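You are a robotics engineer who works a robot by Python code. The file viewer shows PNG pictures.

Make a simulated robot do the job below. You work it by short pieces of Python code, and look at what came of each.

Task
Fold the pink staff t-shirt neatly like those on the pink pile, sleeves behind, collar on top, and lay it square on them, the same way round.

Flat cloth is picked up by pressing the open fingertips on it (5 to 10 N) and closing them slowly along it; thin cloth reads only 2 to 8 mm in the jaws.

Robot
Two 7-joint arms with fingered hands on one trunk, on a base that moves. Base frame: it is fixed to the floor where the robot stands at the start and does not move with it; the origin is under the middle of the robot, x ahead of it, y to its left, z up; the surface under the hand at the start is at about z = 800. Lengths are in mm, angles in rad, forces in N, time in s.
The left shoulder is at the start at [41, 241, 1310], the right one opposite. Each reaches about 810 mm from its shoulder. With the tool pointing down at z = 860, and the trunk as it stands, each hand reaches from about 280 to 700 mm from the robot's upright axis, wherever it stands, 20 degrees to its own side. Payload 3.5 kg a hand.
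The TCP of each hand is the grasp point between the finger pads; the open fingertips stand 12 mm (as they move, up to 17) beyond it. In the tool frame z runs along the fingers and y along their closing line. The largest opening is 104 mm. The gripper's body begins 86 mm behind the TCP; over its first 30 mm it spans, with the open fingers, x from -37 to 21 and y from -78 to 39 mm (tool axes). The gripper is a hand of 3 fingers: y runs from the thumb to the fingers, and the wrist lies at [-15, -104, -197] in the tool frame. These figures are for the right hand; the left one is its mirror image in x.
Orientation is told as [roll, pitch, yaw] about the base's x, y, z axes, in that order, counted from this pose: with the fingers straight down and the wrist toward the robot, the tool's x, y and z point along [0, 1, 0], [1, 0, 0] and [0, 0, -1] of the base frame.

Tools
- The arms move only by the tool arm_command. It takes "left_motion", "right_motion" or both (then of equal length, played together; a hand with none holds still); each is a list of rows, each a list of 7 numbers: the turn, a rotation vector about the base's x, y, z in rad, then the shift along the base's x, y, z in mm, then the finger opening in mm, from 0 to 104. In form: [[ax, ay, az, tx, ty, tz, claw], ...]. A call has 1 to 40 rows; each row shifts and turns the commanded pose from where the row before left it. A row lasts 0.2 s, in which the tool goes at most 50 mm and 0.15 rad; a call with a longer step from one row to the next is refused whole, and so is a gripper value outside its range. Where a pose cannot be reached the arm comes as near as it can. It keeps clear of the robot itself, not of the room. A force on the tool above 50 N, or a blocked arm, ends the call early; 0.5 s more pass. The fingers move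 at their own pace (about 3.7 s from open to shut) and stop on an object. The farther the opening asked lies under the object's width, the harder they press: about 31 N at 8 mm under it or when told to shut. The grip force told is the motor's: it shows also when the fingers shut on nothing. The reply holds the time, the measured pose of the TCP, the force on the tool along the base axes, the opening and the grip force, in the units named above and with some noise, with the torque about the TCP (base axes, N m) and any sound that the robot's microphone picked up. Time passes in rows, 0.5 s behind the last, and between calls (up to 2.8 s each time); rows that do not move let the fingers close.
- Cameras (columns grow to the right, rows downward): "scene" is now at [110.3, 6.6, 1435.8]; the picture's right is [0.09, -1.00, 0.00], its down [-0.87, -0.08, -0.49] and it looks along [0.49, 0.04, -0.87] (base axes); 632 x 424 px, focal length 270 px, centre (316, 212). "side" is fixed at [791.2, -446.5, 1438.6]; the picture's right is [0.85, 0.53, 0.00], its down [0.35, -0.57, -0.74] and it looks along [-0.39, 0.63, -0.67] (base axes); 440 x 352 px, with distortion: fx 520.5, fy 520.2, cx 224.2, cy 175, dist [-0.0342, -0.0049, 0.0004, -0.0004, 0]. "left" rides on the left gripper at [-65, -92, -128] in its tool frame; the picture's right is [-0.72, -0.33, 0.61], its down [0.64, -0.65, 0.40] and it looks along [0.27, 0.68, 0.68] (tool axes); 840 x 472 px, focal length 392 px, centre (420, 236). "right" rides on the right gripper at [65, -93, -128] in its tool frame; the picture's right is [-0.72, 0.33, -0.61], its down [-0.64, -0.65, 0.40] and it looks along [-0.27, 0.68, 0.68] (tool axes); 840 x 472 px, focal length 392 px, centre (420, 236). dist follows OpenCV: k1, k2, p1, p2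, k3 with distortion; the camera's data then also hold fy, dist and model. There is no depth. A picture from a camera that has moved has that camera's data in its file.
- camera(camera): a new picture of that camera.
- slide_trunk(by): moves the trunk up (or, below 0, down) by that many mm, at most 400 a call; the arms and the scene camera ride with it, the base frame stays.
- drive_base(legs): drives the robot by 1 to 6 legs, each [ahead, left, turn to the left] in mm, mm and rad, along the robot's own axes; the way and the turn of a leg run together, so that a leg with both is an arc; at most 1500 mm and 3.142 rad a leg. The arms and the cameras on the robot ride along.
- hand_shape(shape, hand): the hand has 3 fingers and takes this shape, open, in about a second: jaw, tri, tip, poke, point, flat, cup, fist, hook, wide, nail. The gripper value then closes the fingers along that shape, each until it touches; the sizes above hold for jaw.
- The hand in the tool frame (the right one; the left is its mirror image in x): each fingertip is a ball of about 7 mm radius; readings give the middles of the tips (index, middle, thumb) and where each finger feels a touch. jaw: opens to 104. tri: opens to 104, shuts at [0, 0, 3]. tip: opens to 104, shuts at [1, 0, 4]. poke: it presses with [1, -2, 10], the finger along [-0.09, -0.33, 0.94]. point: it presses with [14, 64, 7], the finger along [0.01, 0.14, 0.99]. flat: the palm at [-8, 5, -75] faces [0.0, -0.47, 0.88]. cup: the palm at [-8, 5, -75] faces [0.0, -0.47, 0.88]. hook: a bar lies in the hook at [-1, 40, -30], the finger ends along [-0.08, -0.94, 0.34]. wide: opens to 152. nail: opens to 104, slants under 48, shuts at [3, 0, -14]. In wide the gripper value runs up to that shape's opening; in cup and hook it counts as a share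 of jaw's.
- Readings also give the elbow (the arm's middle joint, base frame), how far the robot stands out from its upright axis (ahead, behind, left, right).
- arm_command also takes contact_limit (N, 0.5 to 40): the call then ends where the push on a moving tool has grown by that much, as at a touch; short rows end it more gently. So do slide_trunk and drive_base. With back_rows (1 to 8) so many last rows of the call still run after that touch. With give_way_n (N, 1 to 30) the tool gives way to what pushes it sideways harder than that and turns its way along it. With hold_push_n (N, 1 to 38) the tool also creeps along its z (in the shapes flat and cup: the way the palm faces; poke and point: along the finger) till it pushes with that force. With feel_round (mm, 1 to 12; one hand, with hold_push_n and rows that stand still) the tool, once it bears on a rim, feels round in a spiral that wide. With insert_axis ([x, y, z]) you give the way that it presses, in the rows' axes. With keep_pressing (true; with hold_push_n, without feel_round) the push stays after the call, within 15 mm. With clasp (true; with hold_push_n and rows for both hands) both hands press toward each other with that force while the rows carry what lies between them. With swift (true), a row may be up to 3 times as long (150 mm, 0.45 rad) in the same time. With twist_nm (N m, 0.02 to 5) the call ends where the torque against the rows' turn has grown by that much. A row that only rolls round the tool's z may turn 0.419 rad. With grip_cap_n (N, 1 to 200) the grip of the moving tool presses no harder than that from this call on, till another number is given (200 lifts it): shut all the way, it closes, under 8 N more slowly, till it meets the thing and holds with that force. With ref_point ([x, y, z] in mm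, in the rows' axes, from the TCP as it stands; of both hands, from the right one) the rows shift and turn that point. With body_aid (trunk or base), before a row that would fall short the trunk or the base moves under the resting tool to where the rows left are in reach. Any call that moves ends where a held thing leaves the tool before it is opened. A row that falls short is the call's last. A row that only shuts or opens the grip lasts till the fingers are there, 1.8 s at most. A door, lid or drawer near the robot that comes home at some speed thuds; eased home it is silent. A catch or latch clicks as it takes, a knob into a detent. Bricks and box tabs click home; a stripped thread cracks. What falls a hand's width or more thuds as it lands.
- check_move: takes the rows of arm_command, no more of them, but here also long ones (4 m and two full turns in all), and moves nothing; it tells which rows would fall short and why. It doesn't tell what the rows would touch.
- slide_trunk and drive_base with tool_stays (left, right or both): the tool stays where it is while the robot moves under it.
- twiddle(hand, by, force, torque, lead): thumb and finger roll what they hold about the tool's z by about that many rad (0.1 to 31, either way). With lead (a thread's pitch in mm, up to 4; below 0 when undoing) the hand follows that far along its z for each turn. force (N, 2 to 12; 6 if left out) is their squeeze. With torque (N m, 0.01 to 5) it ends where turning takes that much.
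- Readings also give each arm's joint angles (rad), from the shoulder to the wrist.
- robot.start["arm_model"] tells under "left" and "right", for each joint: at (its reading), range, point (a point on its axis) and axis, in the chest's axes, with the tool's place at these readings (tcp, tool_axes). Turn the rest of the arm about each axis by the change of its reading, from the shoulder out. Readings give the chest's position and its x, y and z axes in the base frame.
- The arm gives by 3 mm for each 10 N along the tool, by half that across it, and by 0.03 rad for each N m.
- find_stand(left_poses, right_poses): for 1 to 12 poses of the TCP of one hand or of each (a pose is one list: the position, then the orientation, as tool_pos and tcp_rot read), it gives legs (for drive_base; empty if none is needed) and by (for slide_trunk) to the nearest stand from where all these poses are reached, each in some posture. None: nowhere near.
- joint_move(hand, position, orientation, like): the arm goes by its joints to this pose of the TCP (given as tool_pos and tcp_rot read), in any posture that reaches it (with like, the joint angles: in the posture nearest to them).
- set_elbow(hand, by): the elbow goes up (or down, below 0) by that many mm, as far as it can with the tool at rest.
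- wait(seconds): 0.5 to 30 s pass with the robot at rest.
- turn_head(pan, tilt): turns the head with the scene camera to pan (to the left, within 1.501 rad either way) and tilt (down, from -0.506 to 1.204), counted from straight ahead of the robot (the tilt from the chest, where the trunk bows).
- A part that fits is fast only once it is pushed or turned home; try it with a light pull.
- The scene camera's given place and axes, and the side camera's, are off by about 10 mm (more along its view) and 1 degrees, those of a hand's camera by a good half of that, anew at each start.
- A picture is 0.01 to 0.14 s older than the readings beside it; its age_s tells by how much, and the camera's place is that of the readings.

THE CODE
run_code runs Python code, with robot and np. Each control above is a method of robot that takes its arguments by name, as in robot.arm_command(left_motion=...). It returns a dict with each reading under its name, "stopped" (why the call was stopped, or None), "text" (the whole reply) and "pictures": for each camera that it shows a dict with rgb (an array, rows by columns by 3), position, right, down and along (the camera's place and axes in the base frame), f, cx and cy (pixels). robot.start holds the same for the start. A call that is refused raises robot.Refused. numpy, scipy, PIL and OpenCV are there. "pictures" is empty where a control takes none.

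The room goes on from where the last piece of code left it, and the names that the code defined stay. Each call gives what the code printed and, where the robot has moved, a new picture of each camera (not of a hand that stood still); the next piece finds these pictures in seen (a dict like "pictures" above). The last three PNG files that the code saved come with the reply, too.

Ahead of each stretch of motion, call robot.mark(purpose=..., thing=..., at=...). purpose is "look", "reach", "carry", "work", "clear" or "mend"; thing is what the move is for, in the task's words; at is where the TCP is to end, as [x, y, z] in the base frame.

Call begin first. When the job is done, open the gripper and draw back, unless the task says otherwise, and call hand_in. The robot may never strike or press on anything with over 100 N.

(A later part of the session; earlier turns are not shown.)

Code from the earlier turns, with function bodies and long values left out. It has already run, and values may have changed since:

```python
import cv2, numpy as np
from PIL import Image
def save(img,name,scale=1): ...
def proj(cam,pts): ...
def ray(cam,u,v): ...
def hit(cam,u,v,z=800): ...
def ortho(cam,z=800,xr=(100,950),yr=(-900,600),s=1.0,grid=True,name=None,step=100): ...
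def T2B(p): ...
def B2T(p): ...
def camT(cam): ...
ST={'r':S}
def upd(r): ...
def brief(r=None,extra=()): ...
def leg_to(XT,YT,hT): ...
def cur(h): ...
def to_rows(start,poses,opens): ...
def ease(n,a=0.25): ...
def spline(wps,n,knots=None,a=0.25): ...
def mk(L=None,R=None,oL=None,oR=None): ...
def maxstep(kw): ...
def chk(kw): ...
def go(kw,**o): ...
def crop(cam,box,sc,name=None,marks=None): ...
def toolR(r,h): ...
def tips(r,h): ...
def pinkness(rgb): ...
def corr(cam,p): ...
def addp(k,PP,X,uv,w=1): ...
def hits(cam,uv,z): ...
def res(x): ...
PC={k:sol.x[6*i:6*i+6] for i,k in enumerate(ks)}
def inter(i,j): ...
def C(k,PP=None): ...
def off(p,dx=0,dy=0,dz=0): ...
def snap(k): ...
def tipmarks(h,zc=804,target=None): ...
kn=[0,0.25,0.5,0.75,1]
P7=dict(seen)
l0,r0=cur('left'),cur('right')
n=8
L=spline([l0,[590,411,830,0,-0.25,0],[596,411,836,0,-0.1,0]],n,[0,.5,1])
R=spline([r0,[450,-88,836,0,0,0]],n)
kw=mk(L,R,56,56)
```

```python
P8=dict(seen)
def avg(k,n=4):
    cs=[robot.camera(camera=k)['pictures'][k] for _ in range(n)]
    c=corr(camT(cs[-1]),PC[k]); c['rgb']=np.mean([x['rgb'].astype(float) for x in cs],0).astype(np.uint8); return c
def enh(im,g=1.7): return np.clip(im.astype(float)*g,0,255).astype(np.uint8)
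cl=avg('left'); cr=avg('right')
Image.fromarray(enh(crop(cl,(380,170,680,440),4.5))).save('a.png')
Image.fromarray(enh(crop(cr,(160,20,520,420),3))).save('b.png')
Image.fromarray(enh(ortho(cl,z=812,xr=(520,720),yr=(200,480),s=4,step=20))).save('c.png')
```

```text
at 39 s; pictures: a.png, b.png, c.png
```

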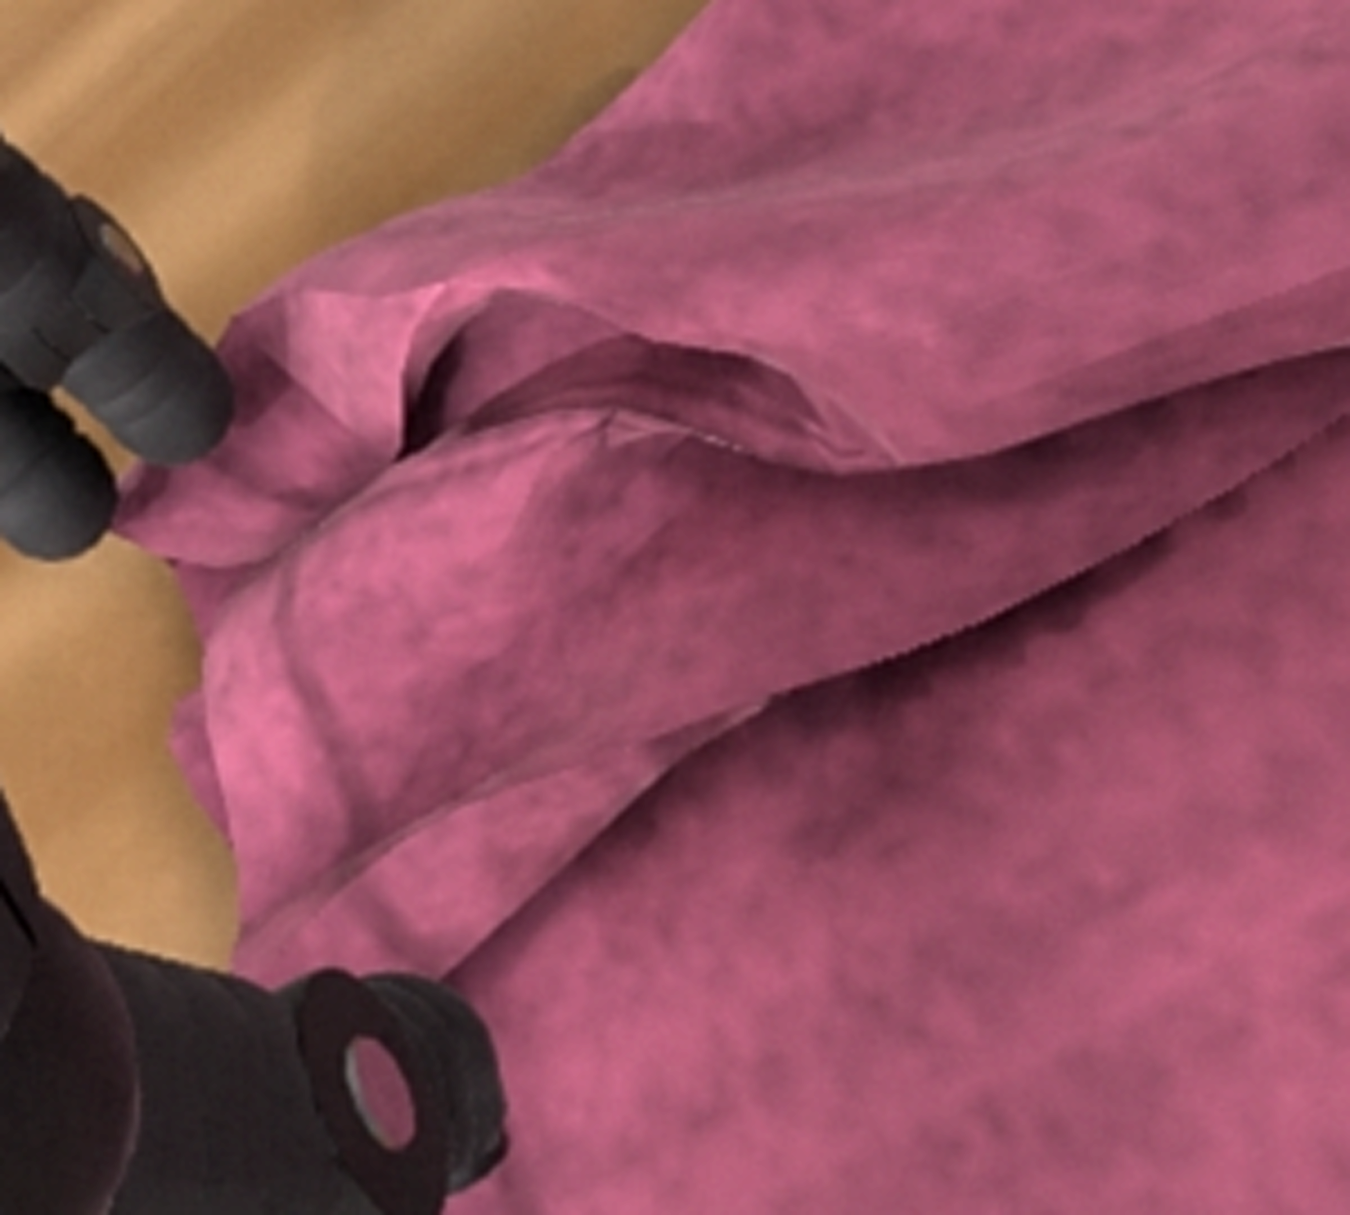

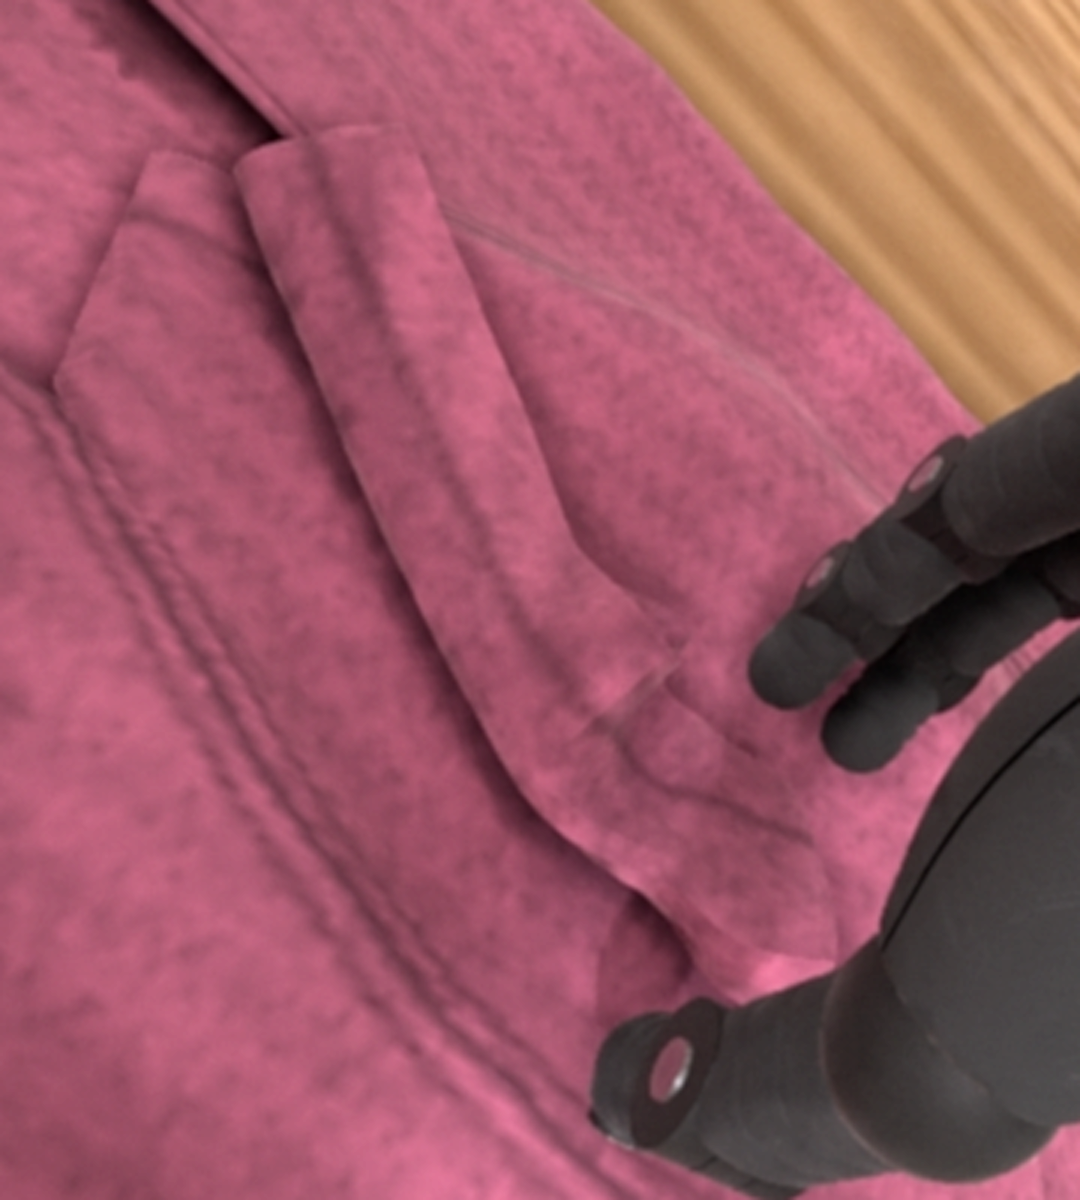

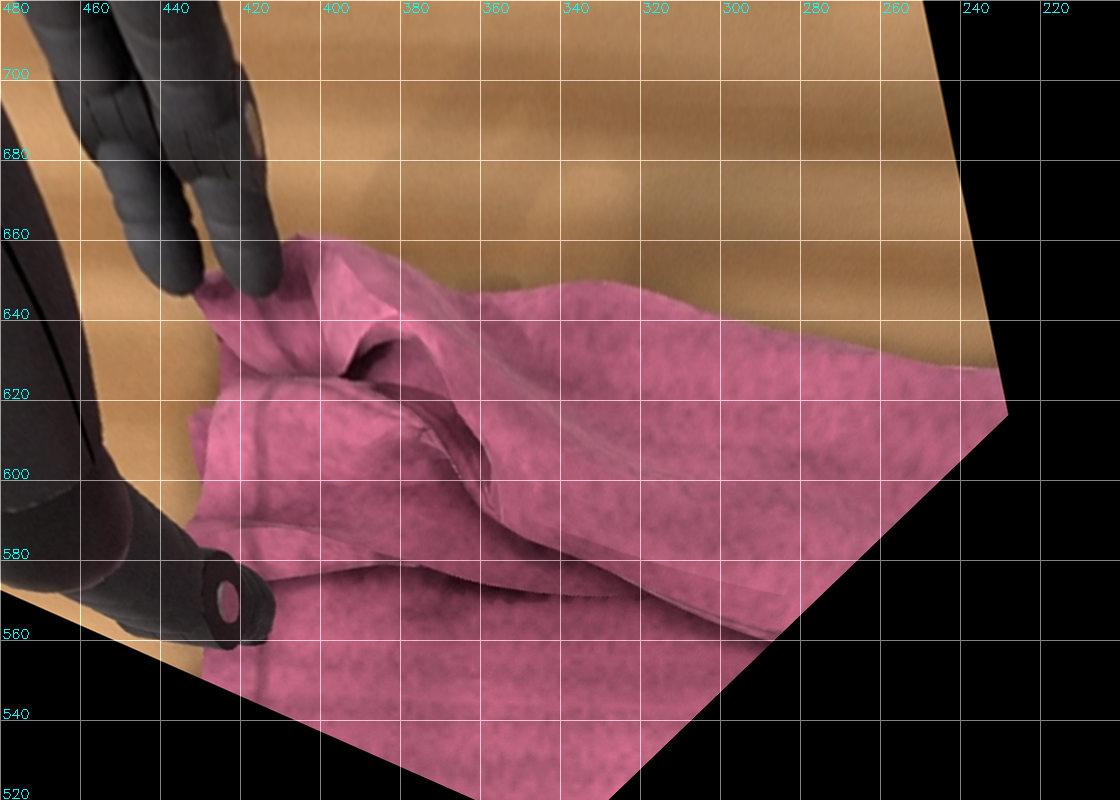

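```python
cs=avg('scene'); cd=avg('side')
rowsI=[]
for z in (808,816,824):
    rowsI.append(np.hstack([enh(ortho(c,z=z,xr=(420,560),yr=(-140,60),s=2.5,step=20)) for c in (cr,cs,cd)]))
Image.fromarray(np.vstack(rowsI)).save('a.png')
rowsI=[]
for z in (808,816,824):
    rowsI.append(np.hstack([enh(ortho(c,z=z,xr=(540,680),yr=(260,460),s=2.5,step=20)) for c in (cl,cs,cd)]))
Image.fromarray(np.vstack(rowsI)).save('b.png')
```

```text
at 39 s; pictures: a.png, b.png
```

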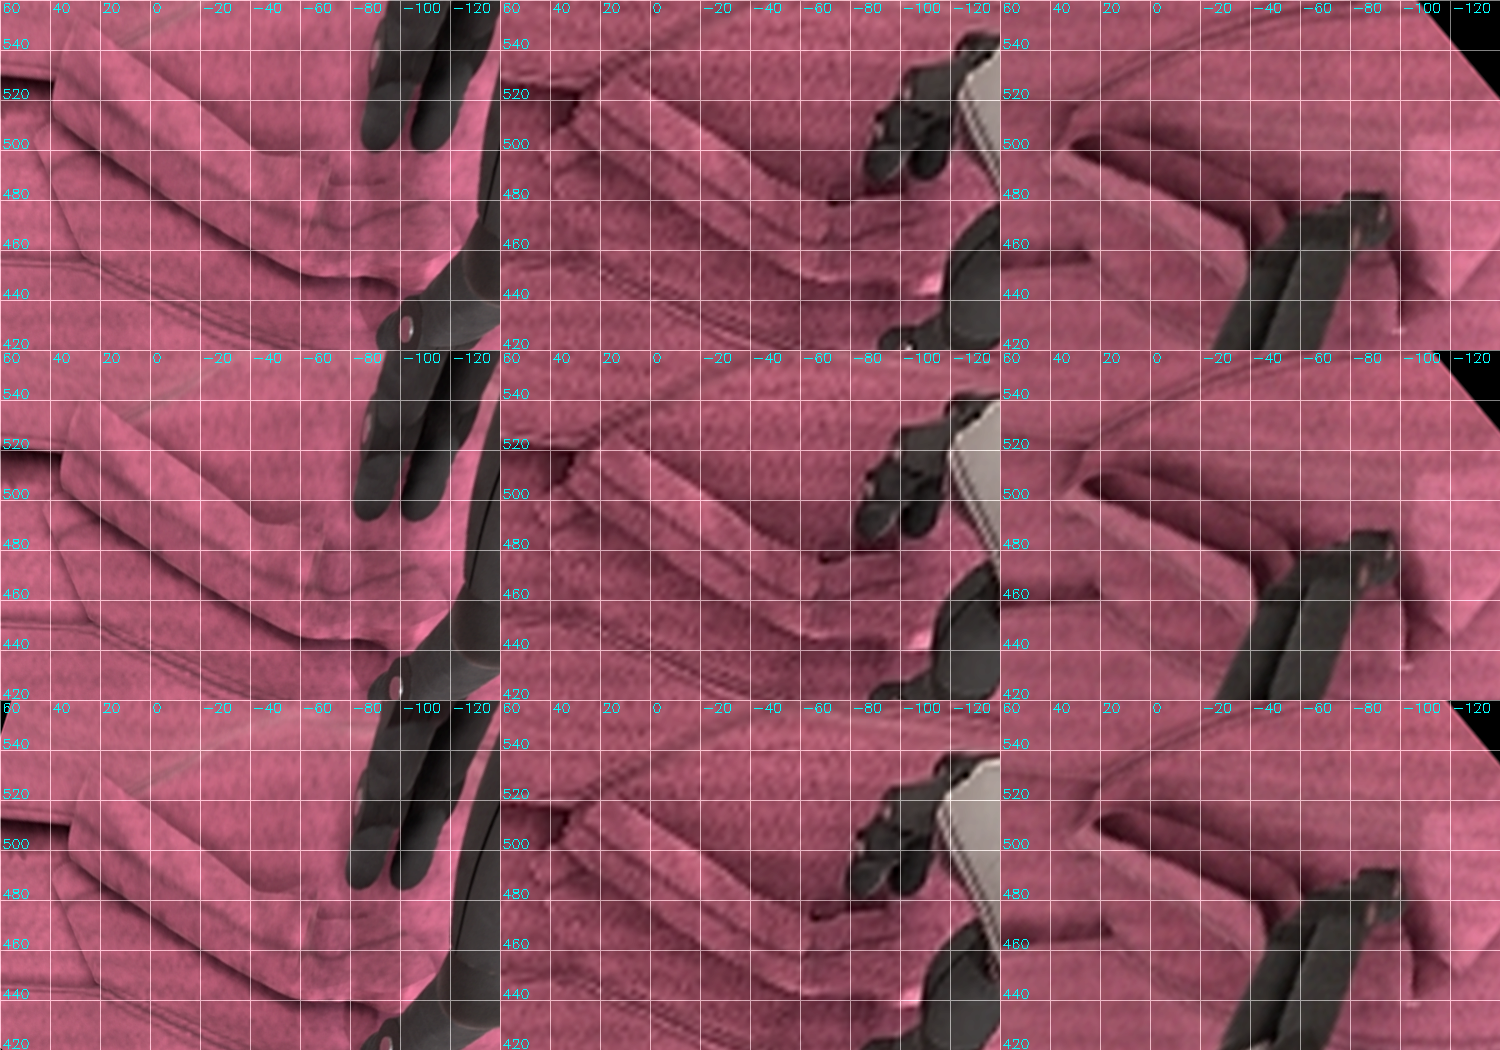

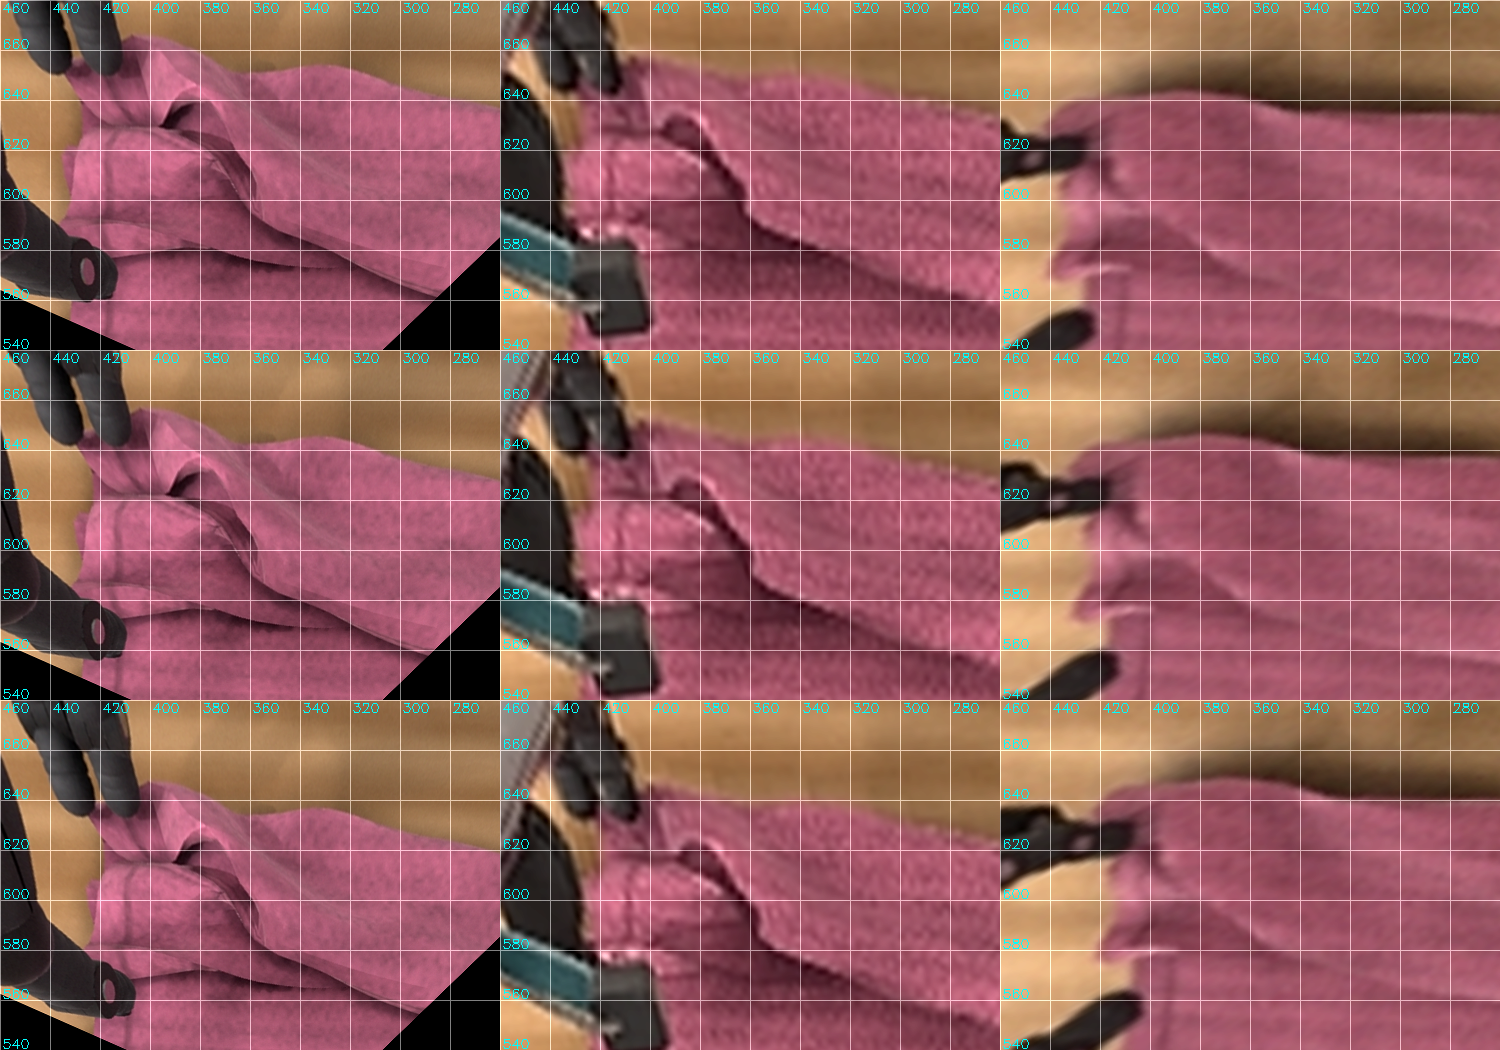

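```python
l0,r0=cur('left'),cur('right')
n=7
L=spline([l0,[612,409,842,0,0,0],[621,408,836,0,0,0],[621,408,818,0,0,0]],n,[0,.3,.6,1])
R=spline([r0,[458,-80,839,0,0,0],[466,-72,835,0,0,0],[466,-70,825,0,0,0]],n,[0,.3,.6,1])
kw=mk(L,R,30,54)
robot.mark(purpose='mend',thing='pink staff t-shirt',at=list(T2B([621,408,818])))
if chk(kw):
    r=go(kw)
    Image.fromarray(enh(crop(snap('left'),(340,170,680,440),3))).save('a.png')
    r=go(dict(left_motion=[[0,0,0,0,0,0,o] for o in (25,20,15,10,5,0,0)]),grip_cap_n=200)
    print(r['left_fingertips'])
    Image.fromarray(enh(crop(snap('left'),(340,170,680,440),3))).save('b.png')
    Image.fromarray(enh(crop(snap('side'),(300,110,430,230),7))).save('c.png')
```

```text
{'left_motion': (np.float64(10.0), np.float64(0.065), 7), 'right_motion': (np.float64(7.8), np.float64(0.005), 7)} every row is in reach
t 40.2 stopped None
left T [621.3 407.6 819. ] rot [ 0.005 -0.004 -0.002] F [0.3, 0.1, 0.4] open 30.2 grip 0.1 elbowT [ 297.  596. 1026.]
right T [465.1 -69.7 824.5] rot [-0.002  0.002 -0.002] F [-0.6, 0.8, 0.7] open 53.8 grip 0.1 elbowT [ 201. -314. 1026.]
baseT [145.3 154.7] 0.003 chest [ 182.  152. 1231.]
t 43.0 stopped None
left T [621.4 407.9 819.3] rot [ 0.005 -0.004 -0.002] F [0.2, 0.8, 1.0] open 6.3 grip 31.2 elbowT [ 297.  596. 1026.]
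right T [465.1 -69.8 824.7] rot [-0.002  0.002 -0.002] F [-0.7, 0.7, 0.7] open 53.8 grip 0.0 elbowT [ 201. -314. 1026.]
baseT [145.3 154.7] 0.003 chest [ 182.  152. 1231.]
[[-7.4, 12.2, 4.4], [10.3, 4.8, -0.6], [-3.0, -2.3, -0.4]]
at 43 s; pictures: scene, right, left, side, a.png, b.png, c.png
```

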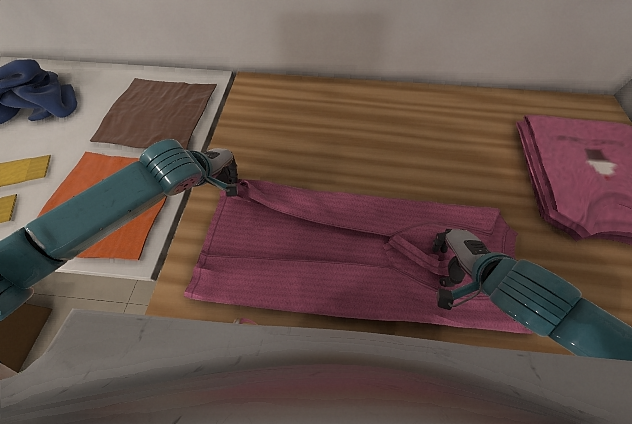

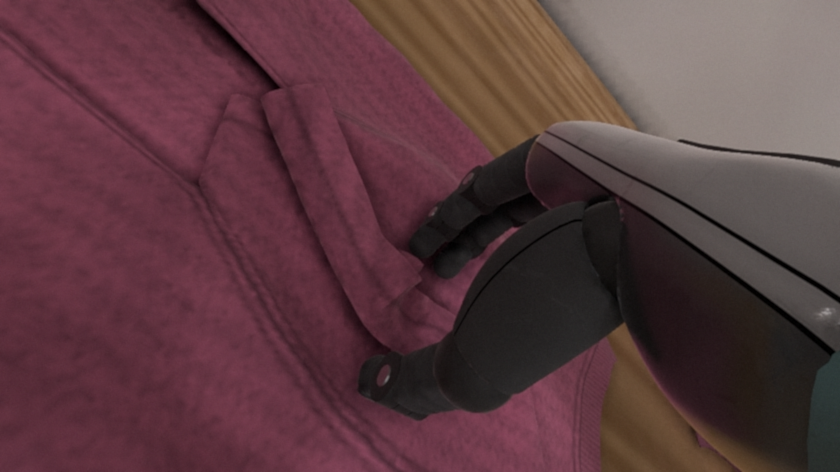

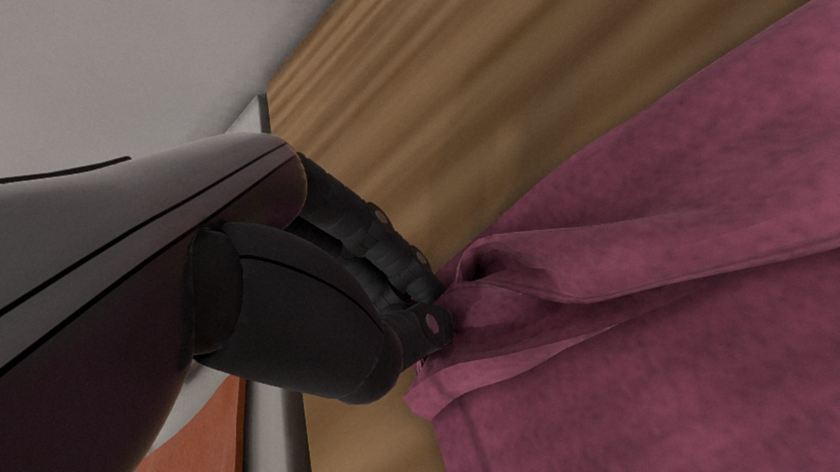

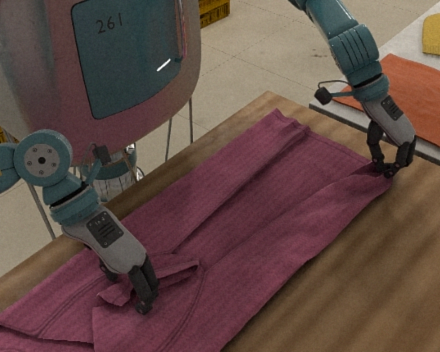

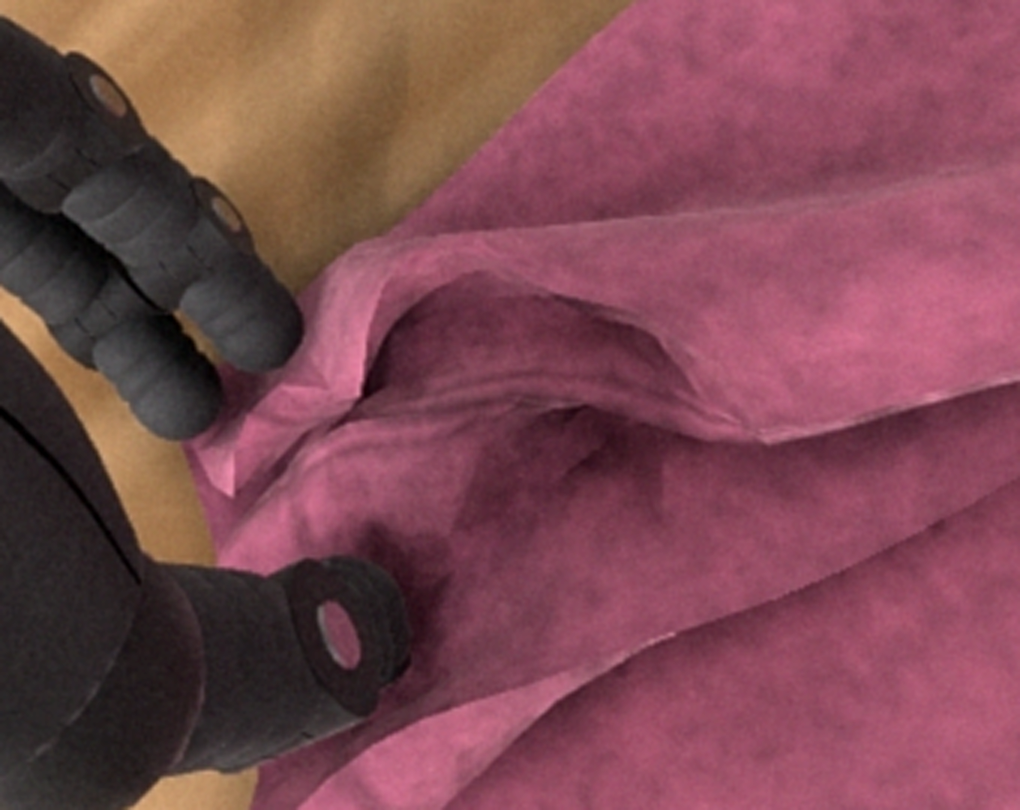

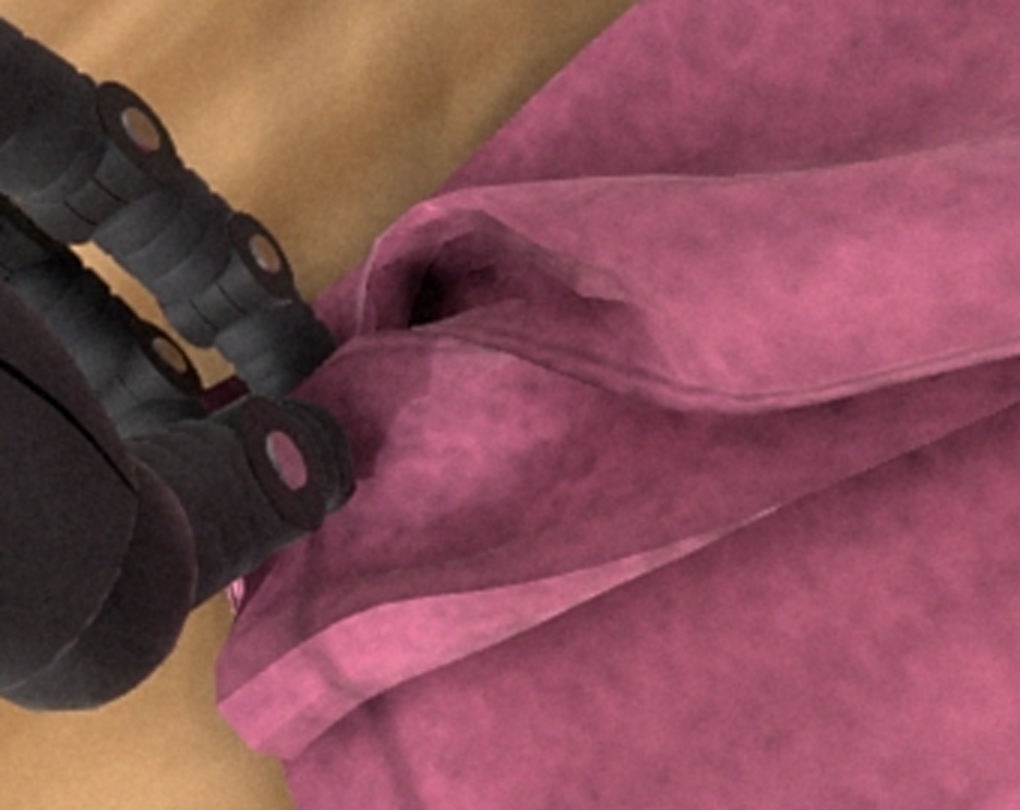

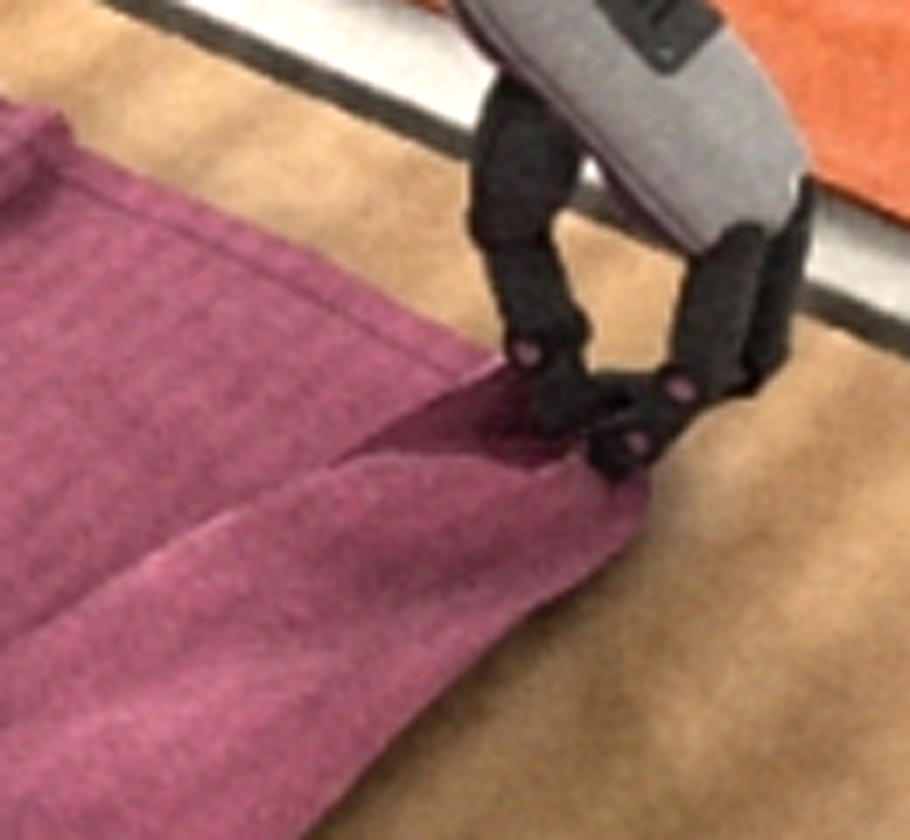

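```python
l0,r0=cur('left'),cur('right')
n=9
L=spline([l0,[610,410,842,0,-0.1,0],[590,412,848,0,-0.25,0],[568,413,838,0,-0.35,0]],n,[0,.35,.65,1])
R=spline([r0,[430,-62,824,0,0,0],[400,-58,824,0,0,0],[378,-56,827,0,0,0]],n,[0,.4,.75,1])
kw=mk(L,R,0,54)
if chk(kw):
    r=go(kw)
    im=ortho(snap('scene'),z=808,xr=(250,750),yr=(-400,520),s=1.5,step=50,name='o_scene.png')
    Image.fromarray(enh(crop(snap('side'),(300,110,430,230),7))).save('c.png')
```

```text
{'left_motion': (np.float64(11.1), np.float64(0.082), 9), 'right_motion': (np.float64(13.3), np.float64(0.001), 9)} right hand would fall short: row 6, 7, 8 (row 6: joint 4 at its end (1 is at the shoulder); short by 14.0 mm and 0.0 rad; the last pose is in reach with the trunk moved by 50.0 mm; with body_aid the robot looks for a place from which the rows are in reach)
at 43 s; pictures: scene, side
```

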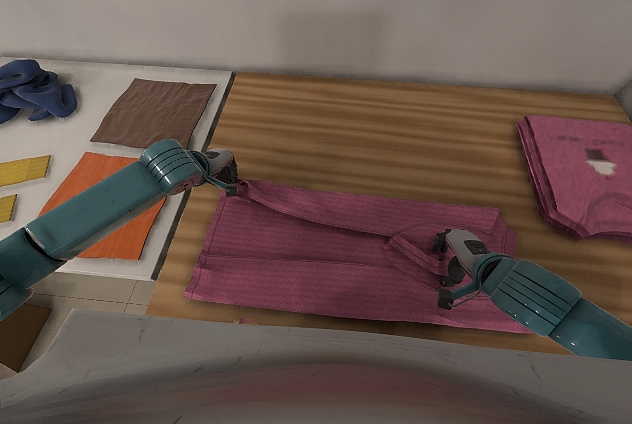

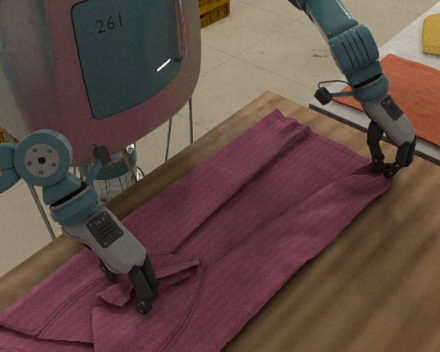

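```python
R=spline([r0,[432,-64,829,0,0.13,0],[402,-60,834,0,0.27,0],[378,-58,839,0,0.35,0]],n,[0,.4,.75,1])
kw=mk(L,R,0,54)
if chk(kw):
    r=go(kw)
    im=ortho(snap('scene'),z=808,xr=(250,750),yr=(-400,520),s=1.5,step=50,name='o_scene.png')
    Image.fromarray(enh(crop(snap('side'),(300,110,430,230),7))).save('c.png')
```

```text
{'left_motion': (np.float64(11.1), np.float64(0.082), 9), 'right_motion': (np.float64(14.0), np.float64(0.06), 9)} right hand would fall short: row 7, 8 (row 7: joint 4 at its end (1 is at the shoulder); short by 15.0 mm and 0.052 rad; the last pose is in reach with the trunk moved by 50.0 mm; with body_aid the robot looks for a place from which the rows are in reach)
at 43 s; pictures: scene, side
```

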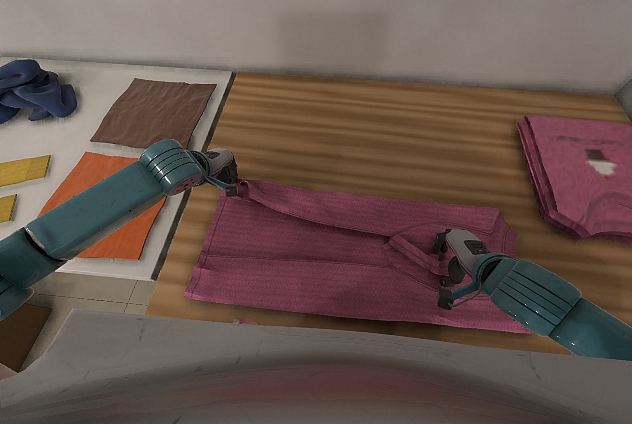

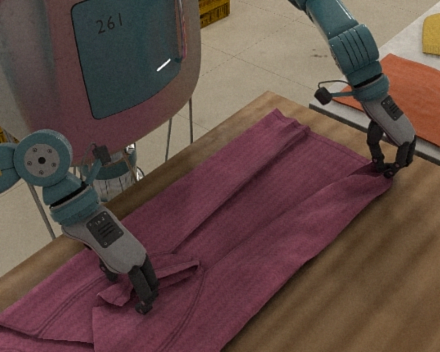

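```python
R=spline([r0,[445,-68,826,0,0.05,0],[425,-68,828,0,0.12,0],[410,-68,830,0,0.2,0]],n,[0,.35,.7,1])
kw=mk(L,R,0,[54,54,54,54,48,42,36,31,26])
if chk(kw):
    r=go(kw)
    im=ortho(snap('scene'),z=808,xr=(250,750),yr=(-400,520),s=1.5,step=50,name='o_scene.png')
    Image.fromarray(enh(crop(snap('side'),(300,110,430,230),7))).save('c.png')
```

```text
{'left_motion': (np.float64(11.1), np.float64(0.082), 9), 'right_motion': (np.float64(8.6), np.float64(0.038), 9)} every row is in reach
t 45.9 stopped None
left T [567.5 412.6 837.6] rot [-0.003 -0.344 -0.002] F [0.0, -0.5, -0.2] open 1.9 grip 31.3 elbowT [ 209.  626. 1035.]
right T [411.7 -68.3 829.5] rot [0.003 0.202 0.003] F [0.2, 1.0, 0.8] open 26.4 grip 0.1 elbowT [ 200. -321. 1033.]
baseT [145.3 154.7] 0.003 chest [ 182.  152. 1230.]
at 46 s; pictures: scene, right, left, side, o_scene.png, c.png
```

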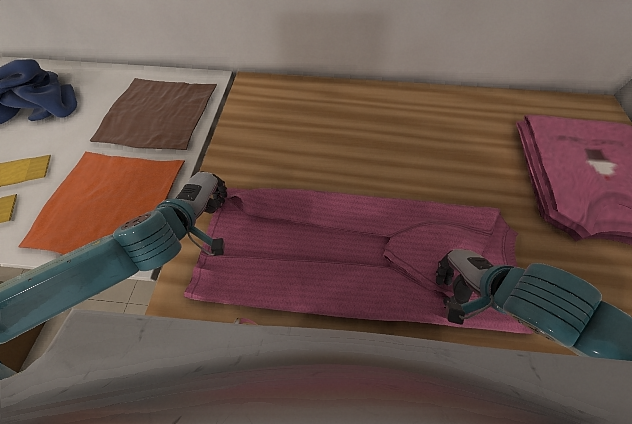

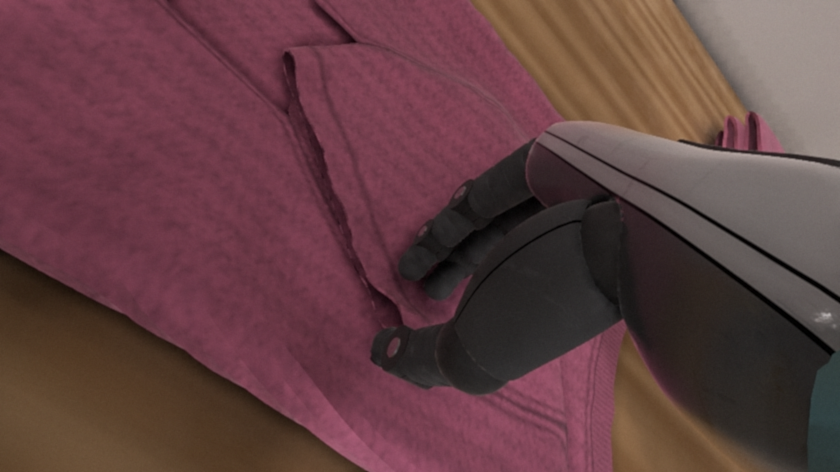

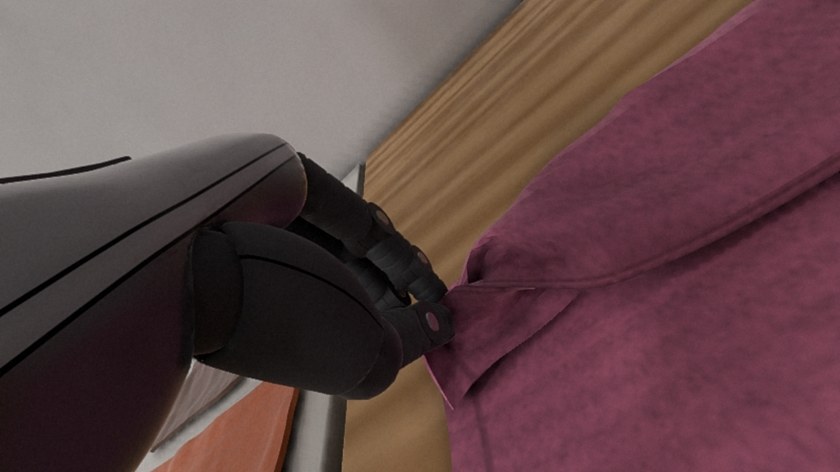

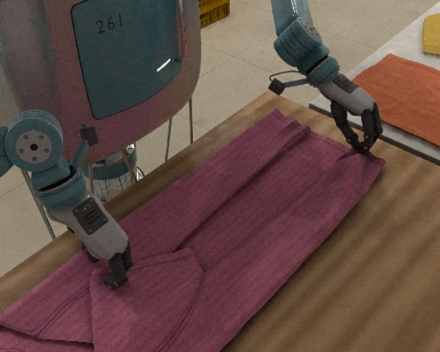

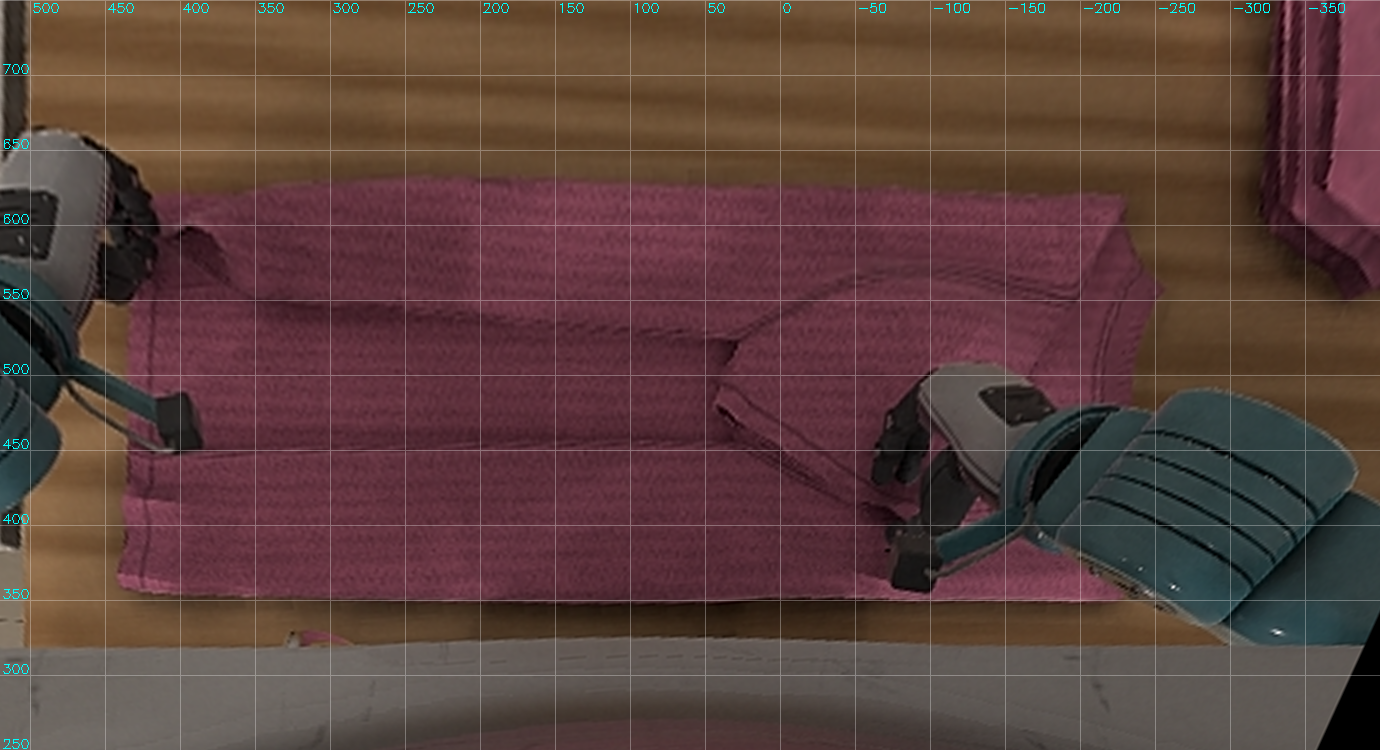

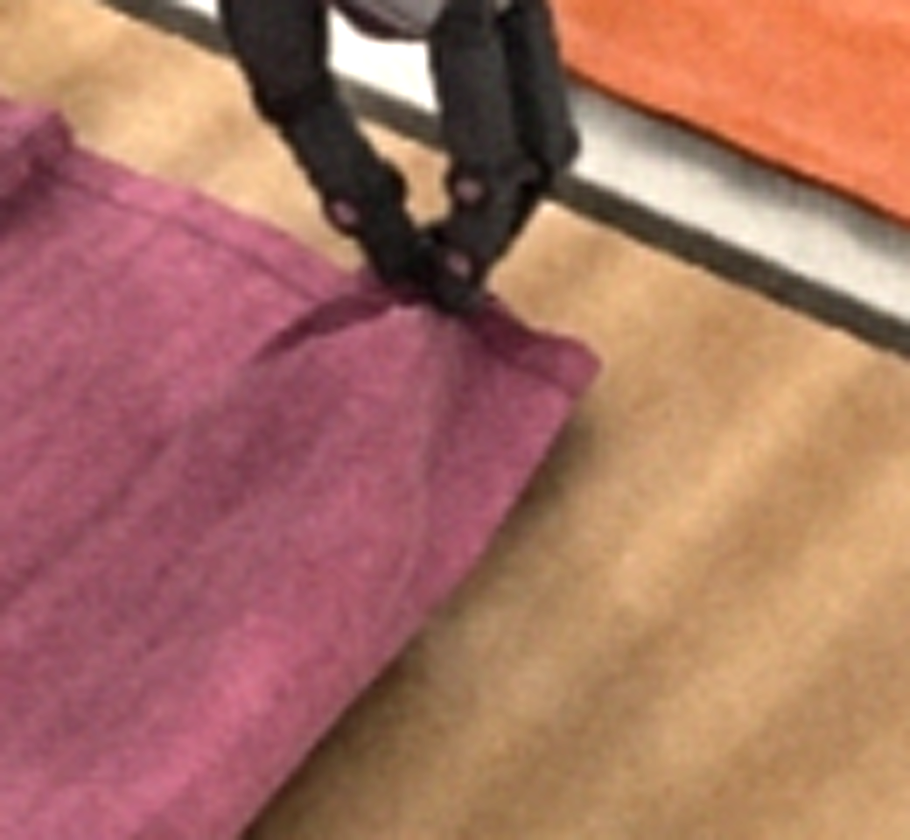

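```python
l0,r0=cur('left'),cur('right')
n=8
L=spline([l0,[567,412,832,0,-0.1,0],[566,411,829,0,0.2,0]],n,[0,.5,1])
R=spline([r0,[420,-68,846,0,0.15,0],[470,-60,866,0,0.1,0]],n,[0,.4,1])
kw=mk(L,R,44,40)
if chk(kw):
    r=go(kw)
    im=ortho(snap('scene'),z=808,xr=(250,750),yr=(-400,520),s=1.5,step=50,name='o_scene.png')
    Image.fromarray(enh(crop(snap('left'),(300,130,720,472),3))).save('b.png')
    Image.fromarray(enh(crop(snap('side'),(300,110,430,230),7))).save('c.png')
```

```text
{'left_motion': (np.float64(1.9), np.float64(0.1), 8), 'right_motion': (np.float64(16.7), np.float64(0.021), 8)} right hand would fall short: row 2, 3 (row 2: joint 4 at its end (1 is at the shoulder); short by 5.0 mm and 0.017 rad; another posture of the arm reaches the last pose; with body_aid the robot looks for a place from which the rows are in reach)
at 46 s; pictures: scene, side
```

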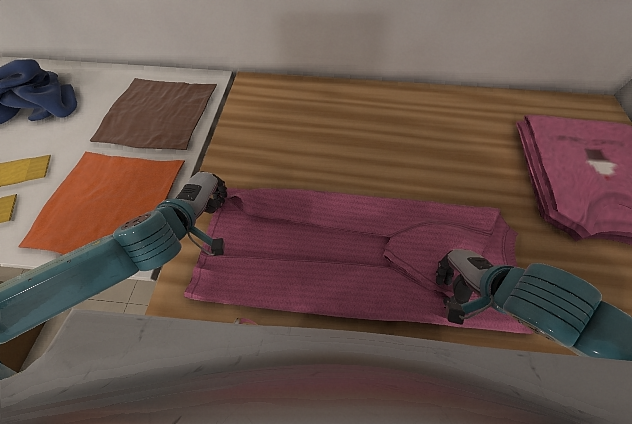

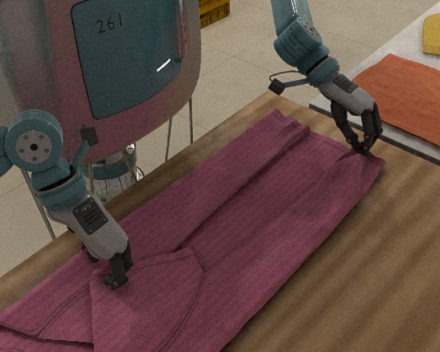

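```python
kw=mk(L,None,44,None)
if chk(kw):
    r=go(kw)
    im=ortho(snap('scene'),z=808,xr=(250,750),yr=(-400,520),s=1.5,step=50,name='o_scene.png')
    Image.fromarray(enh(crop(snap('left'),(300,130,720,472),3))).save('b.png')
    Image.fromarray(enh(crop(snap('side'),(300,110,430,230),7))).save('c.png')
```

```text
{'left_motion': (np.float64(1.9), np.float64(0.1), 8)} every row is in reach
t 47.8 stopped None
left T [566.  410.7 829.1] rot [-0.002  0.199 -0.004] F [-0.2, -0.2, 0.6] open 44.5 grip 0.0 elbowT [ 292.  611. 1040.]
right T [410.9 -68.5 829.4] rot [0.003 0.202 0.003] F [-0.1, 0.9, 0.6] open 25.9 grip 0.0 elbowT [ 200. -321. 1034.]
baseT [145.3 154.7] 0.003 chest [ 182.  152. 1230.]
at 48 s; pictures: scene, left, side, o_scene.png, b.png, c.png
```

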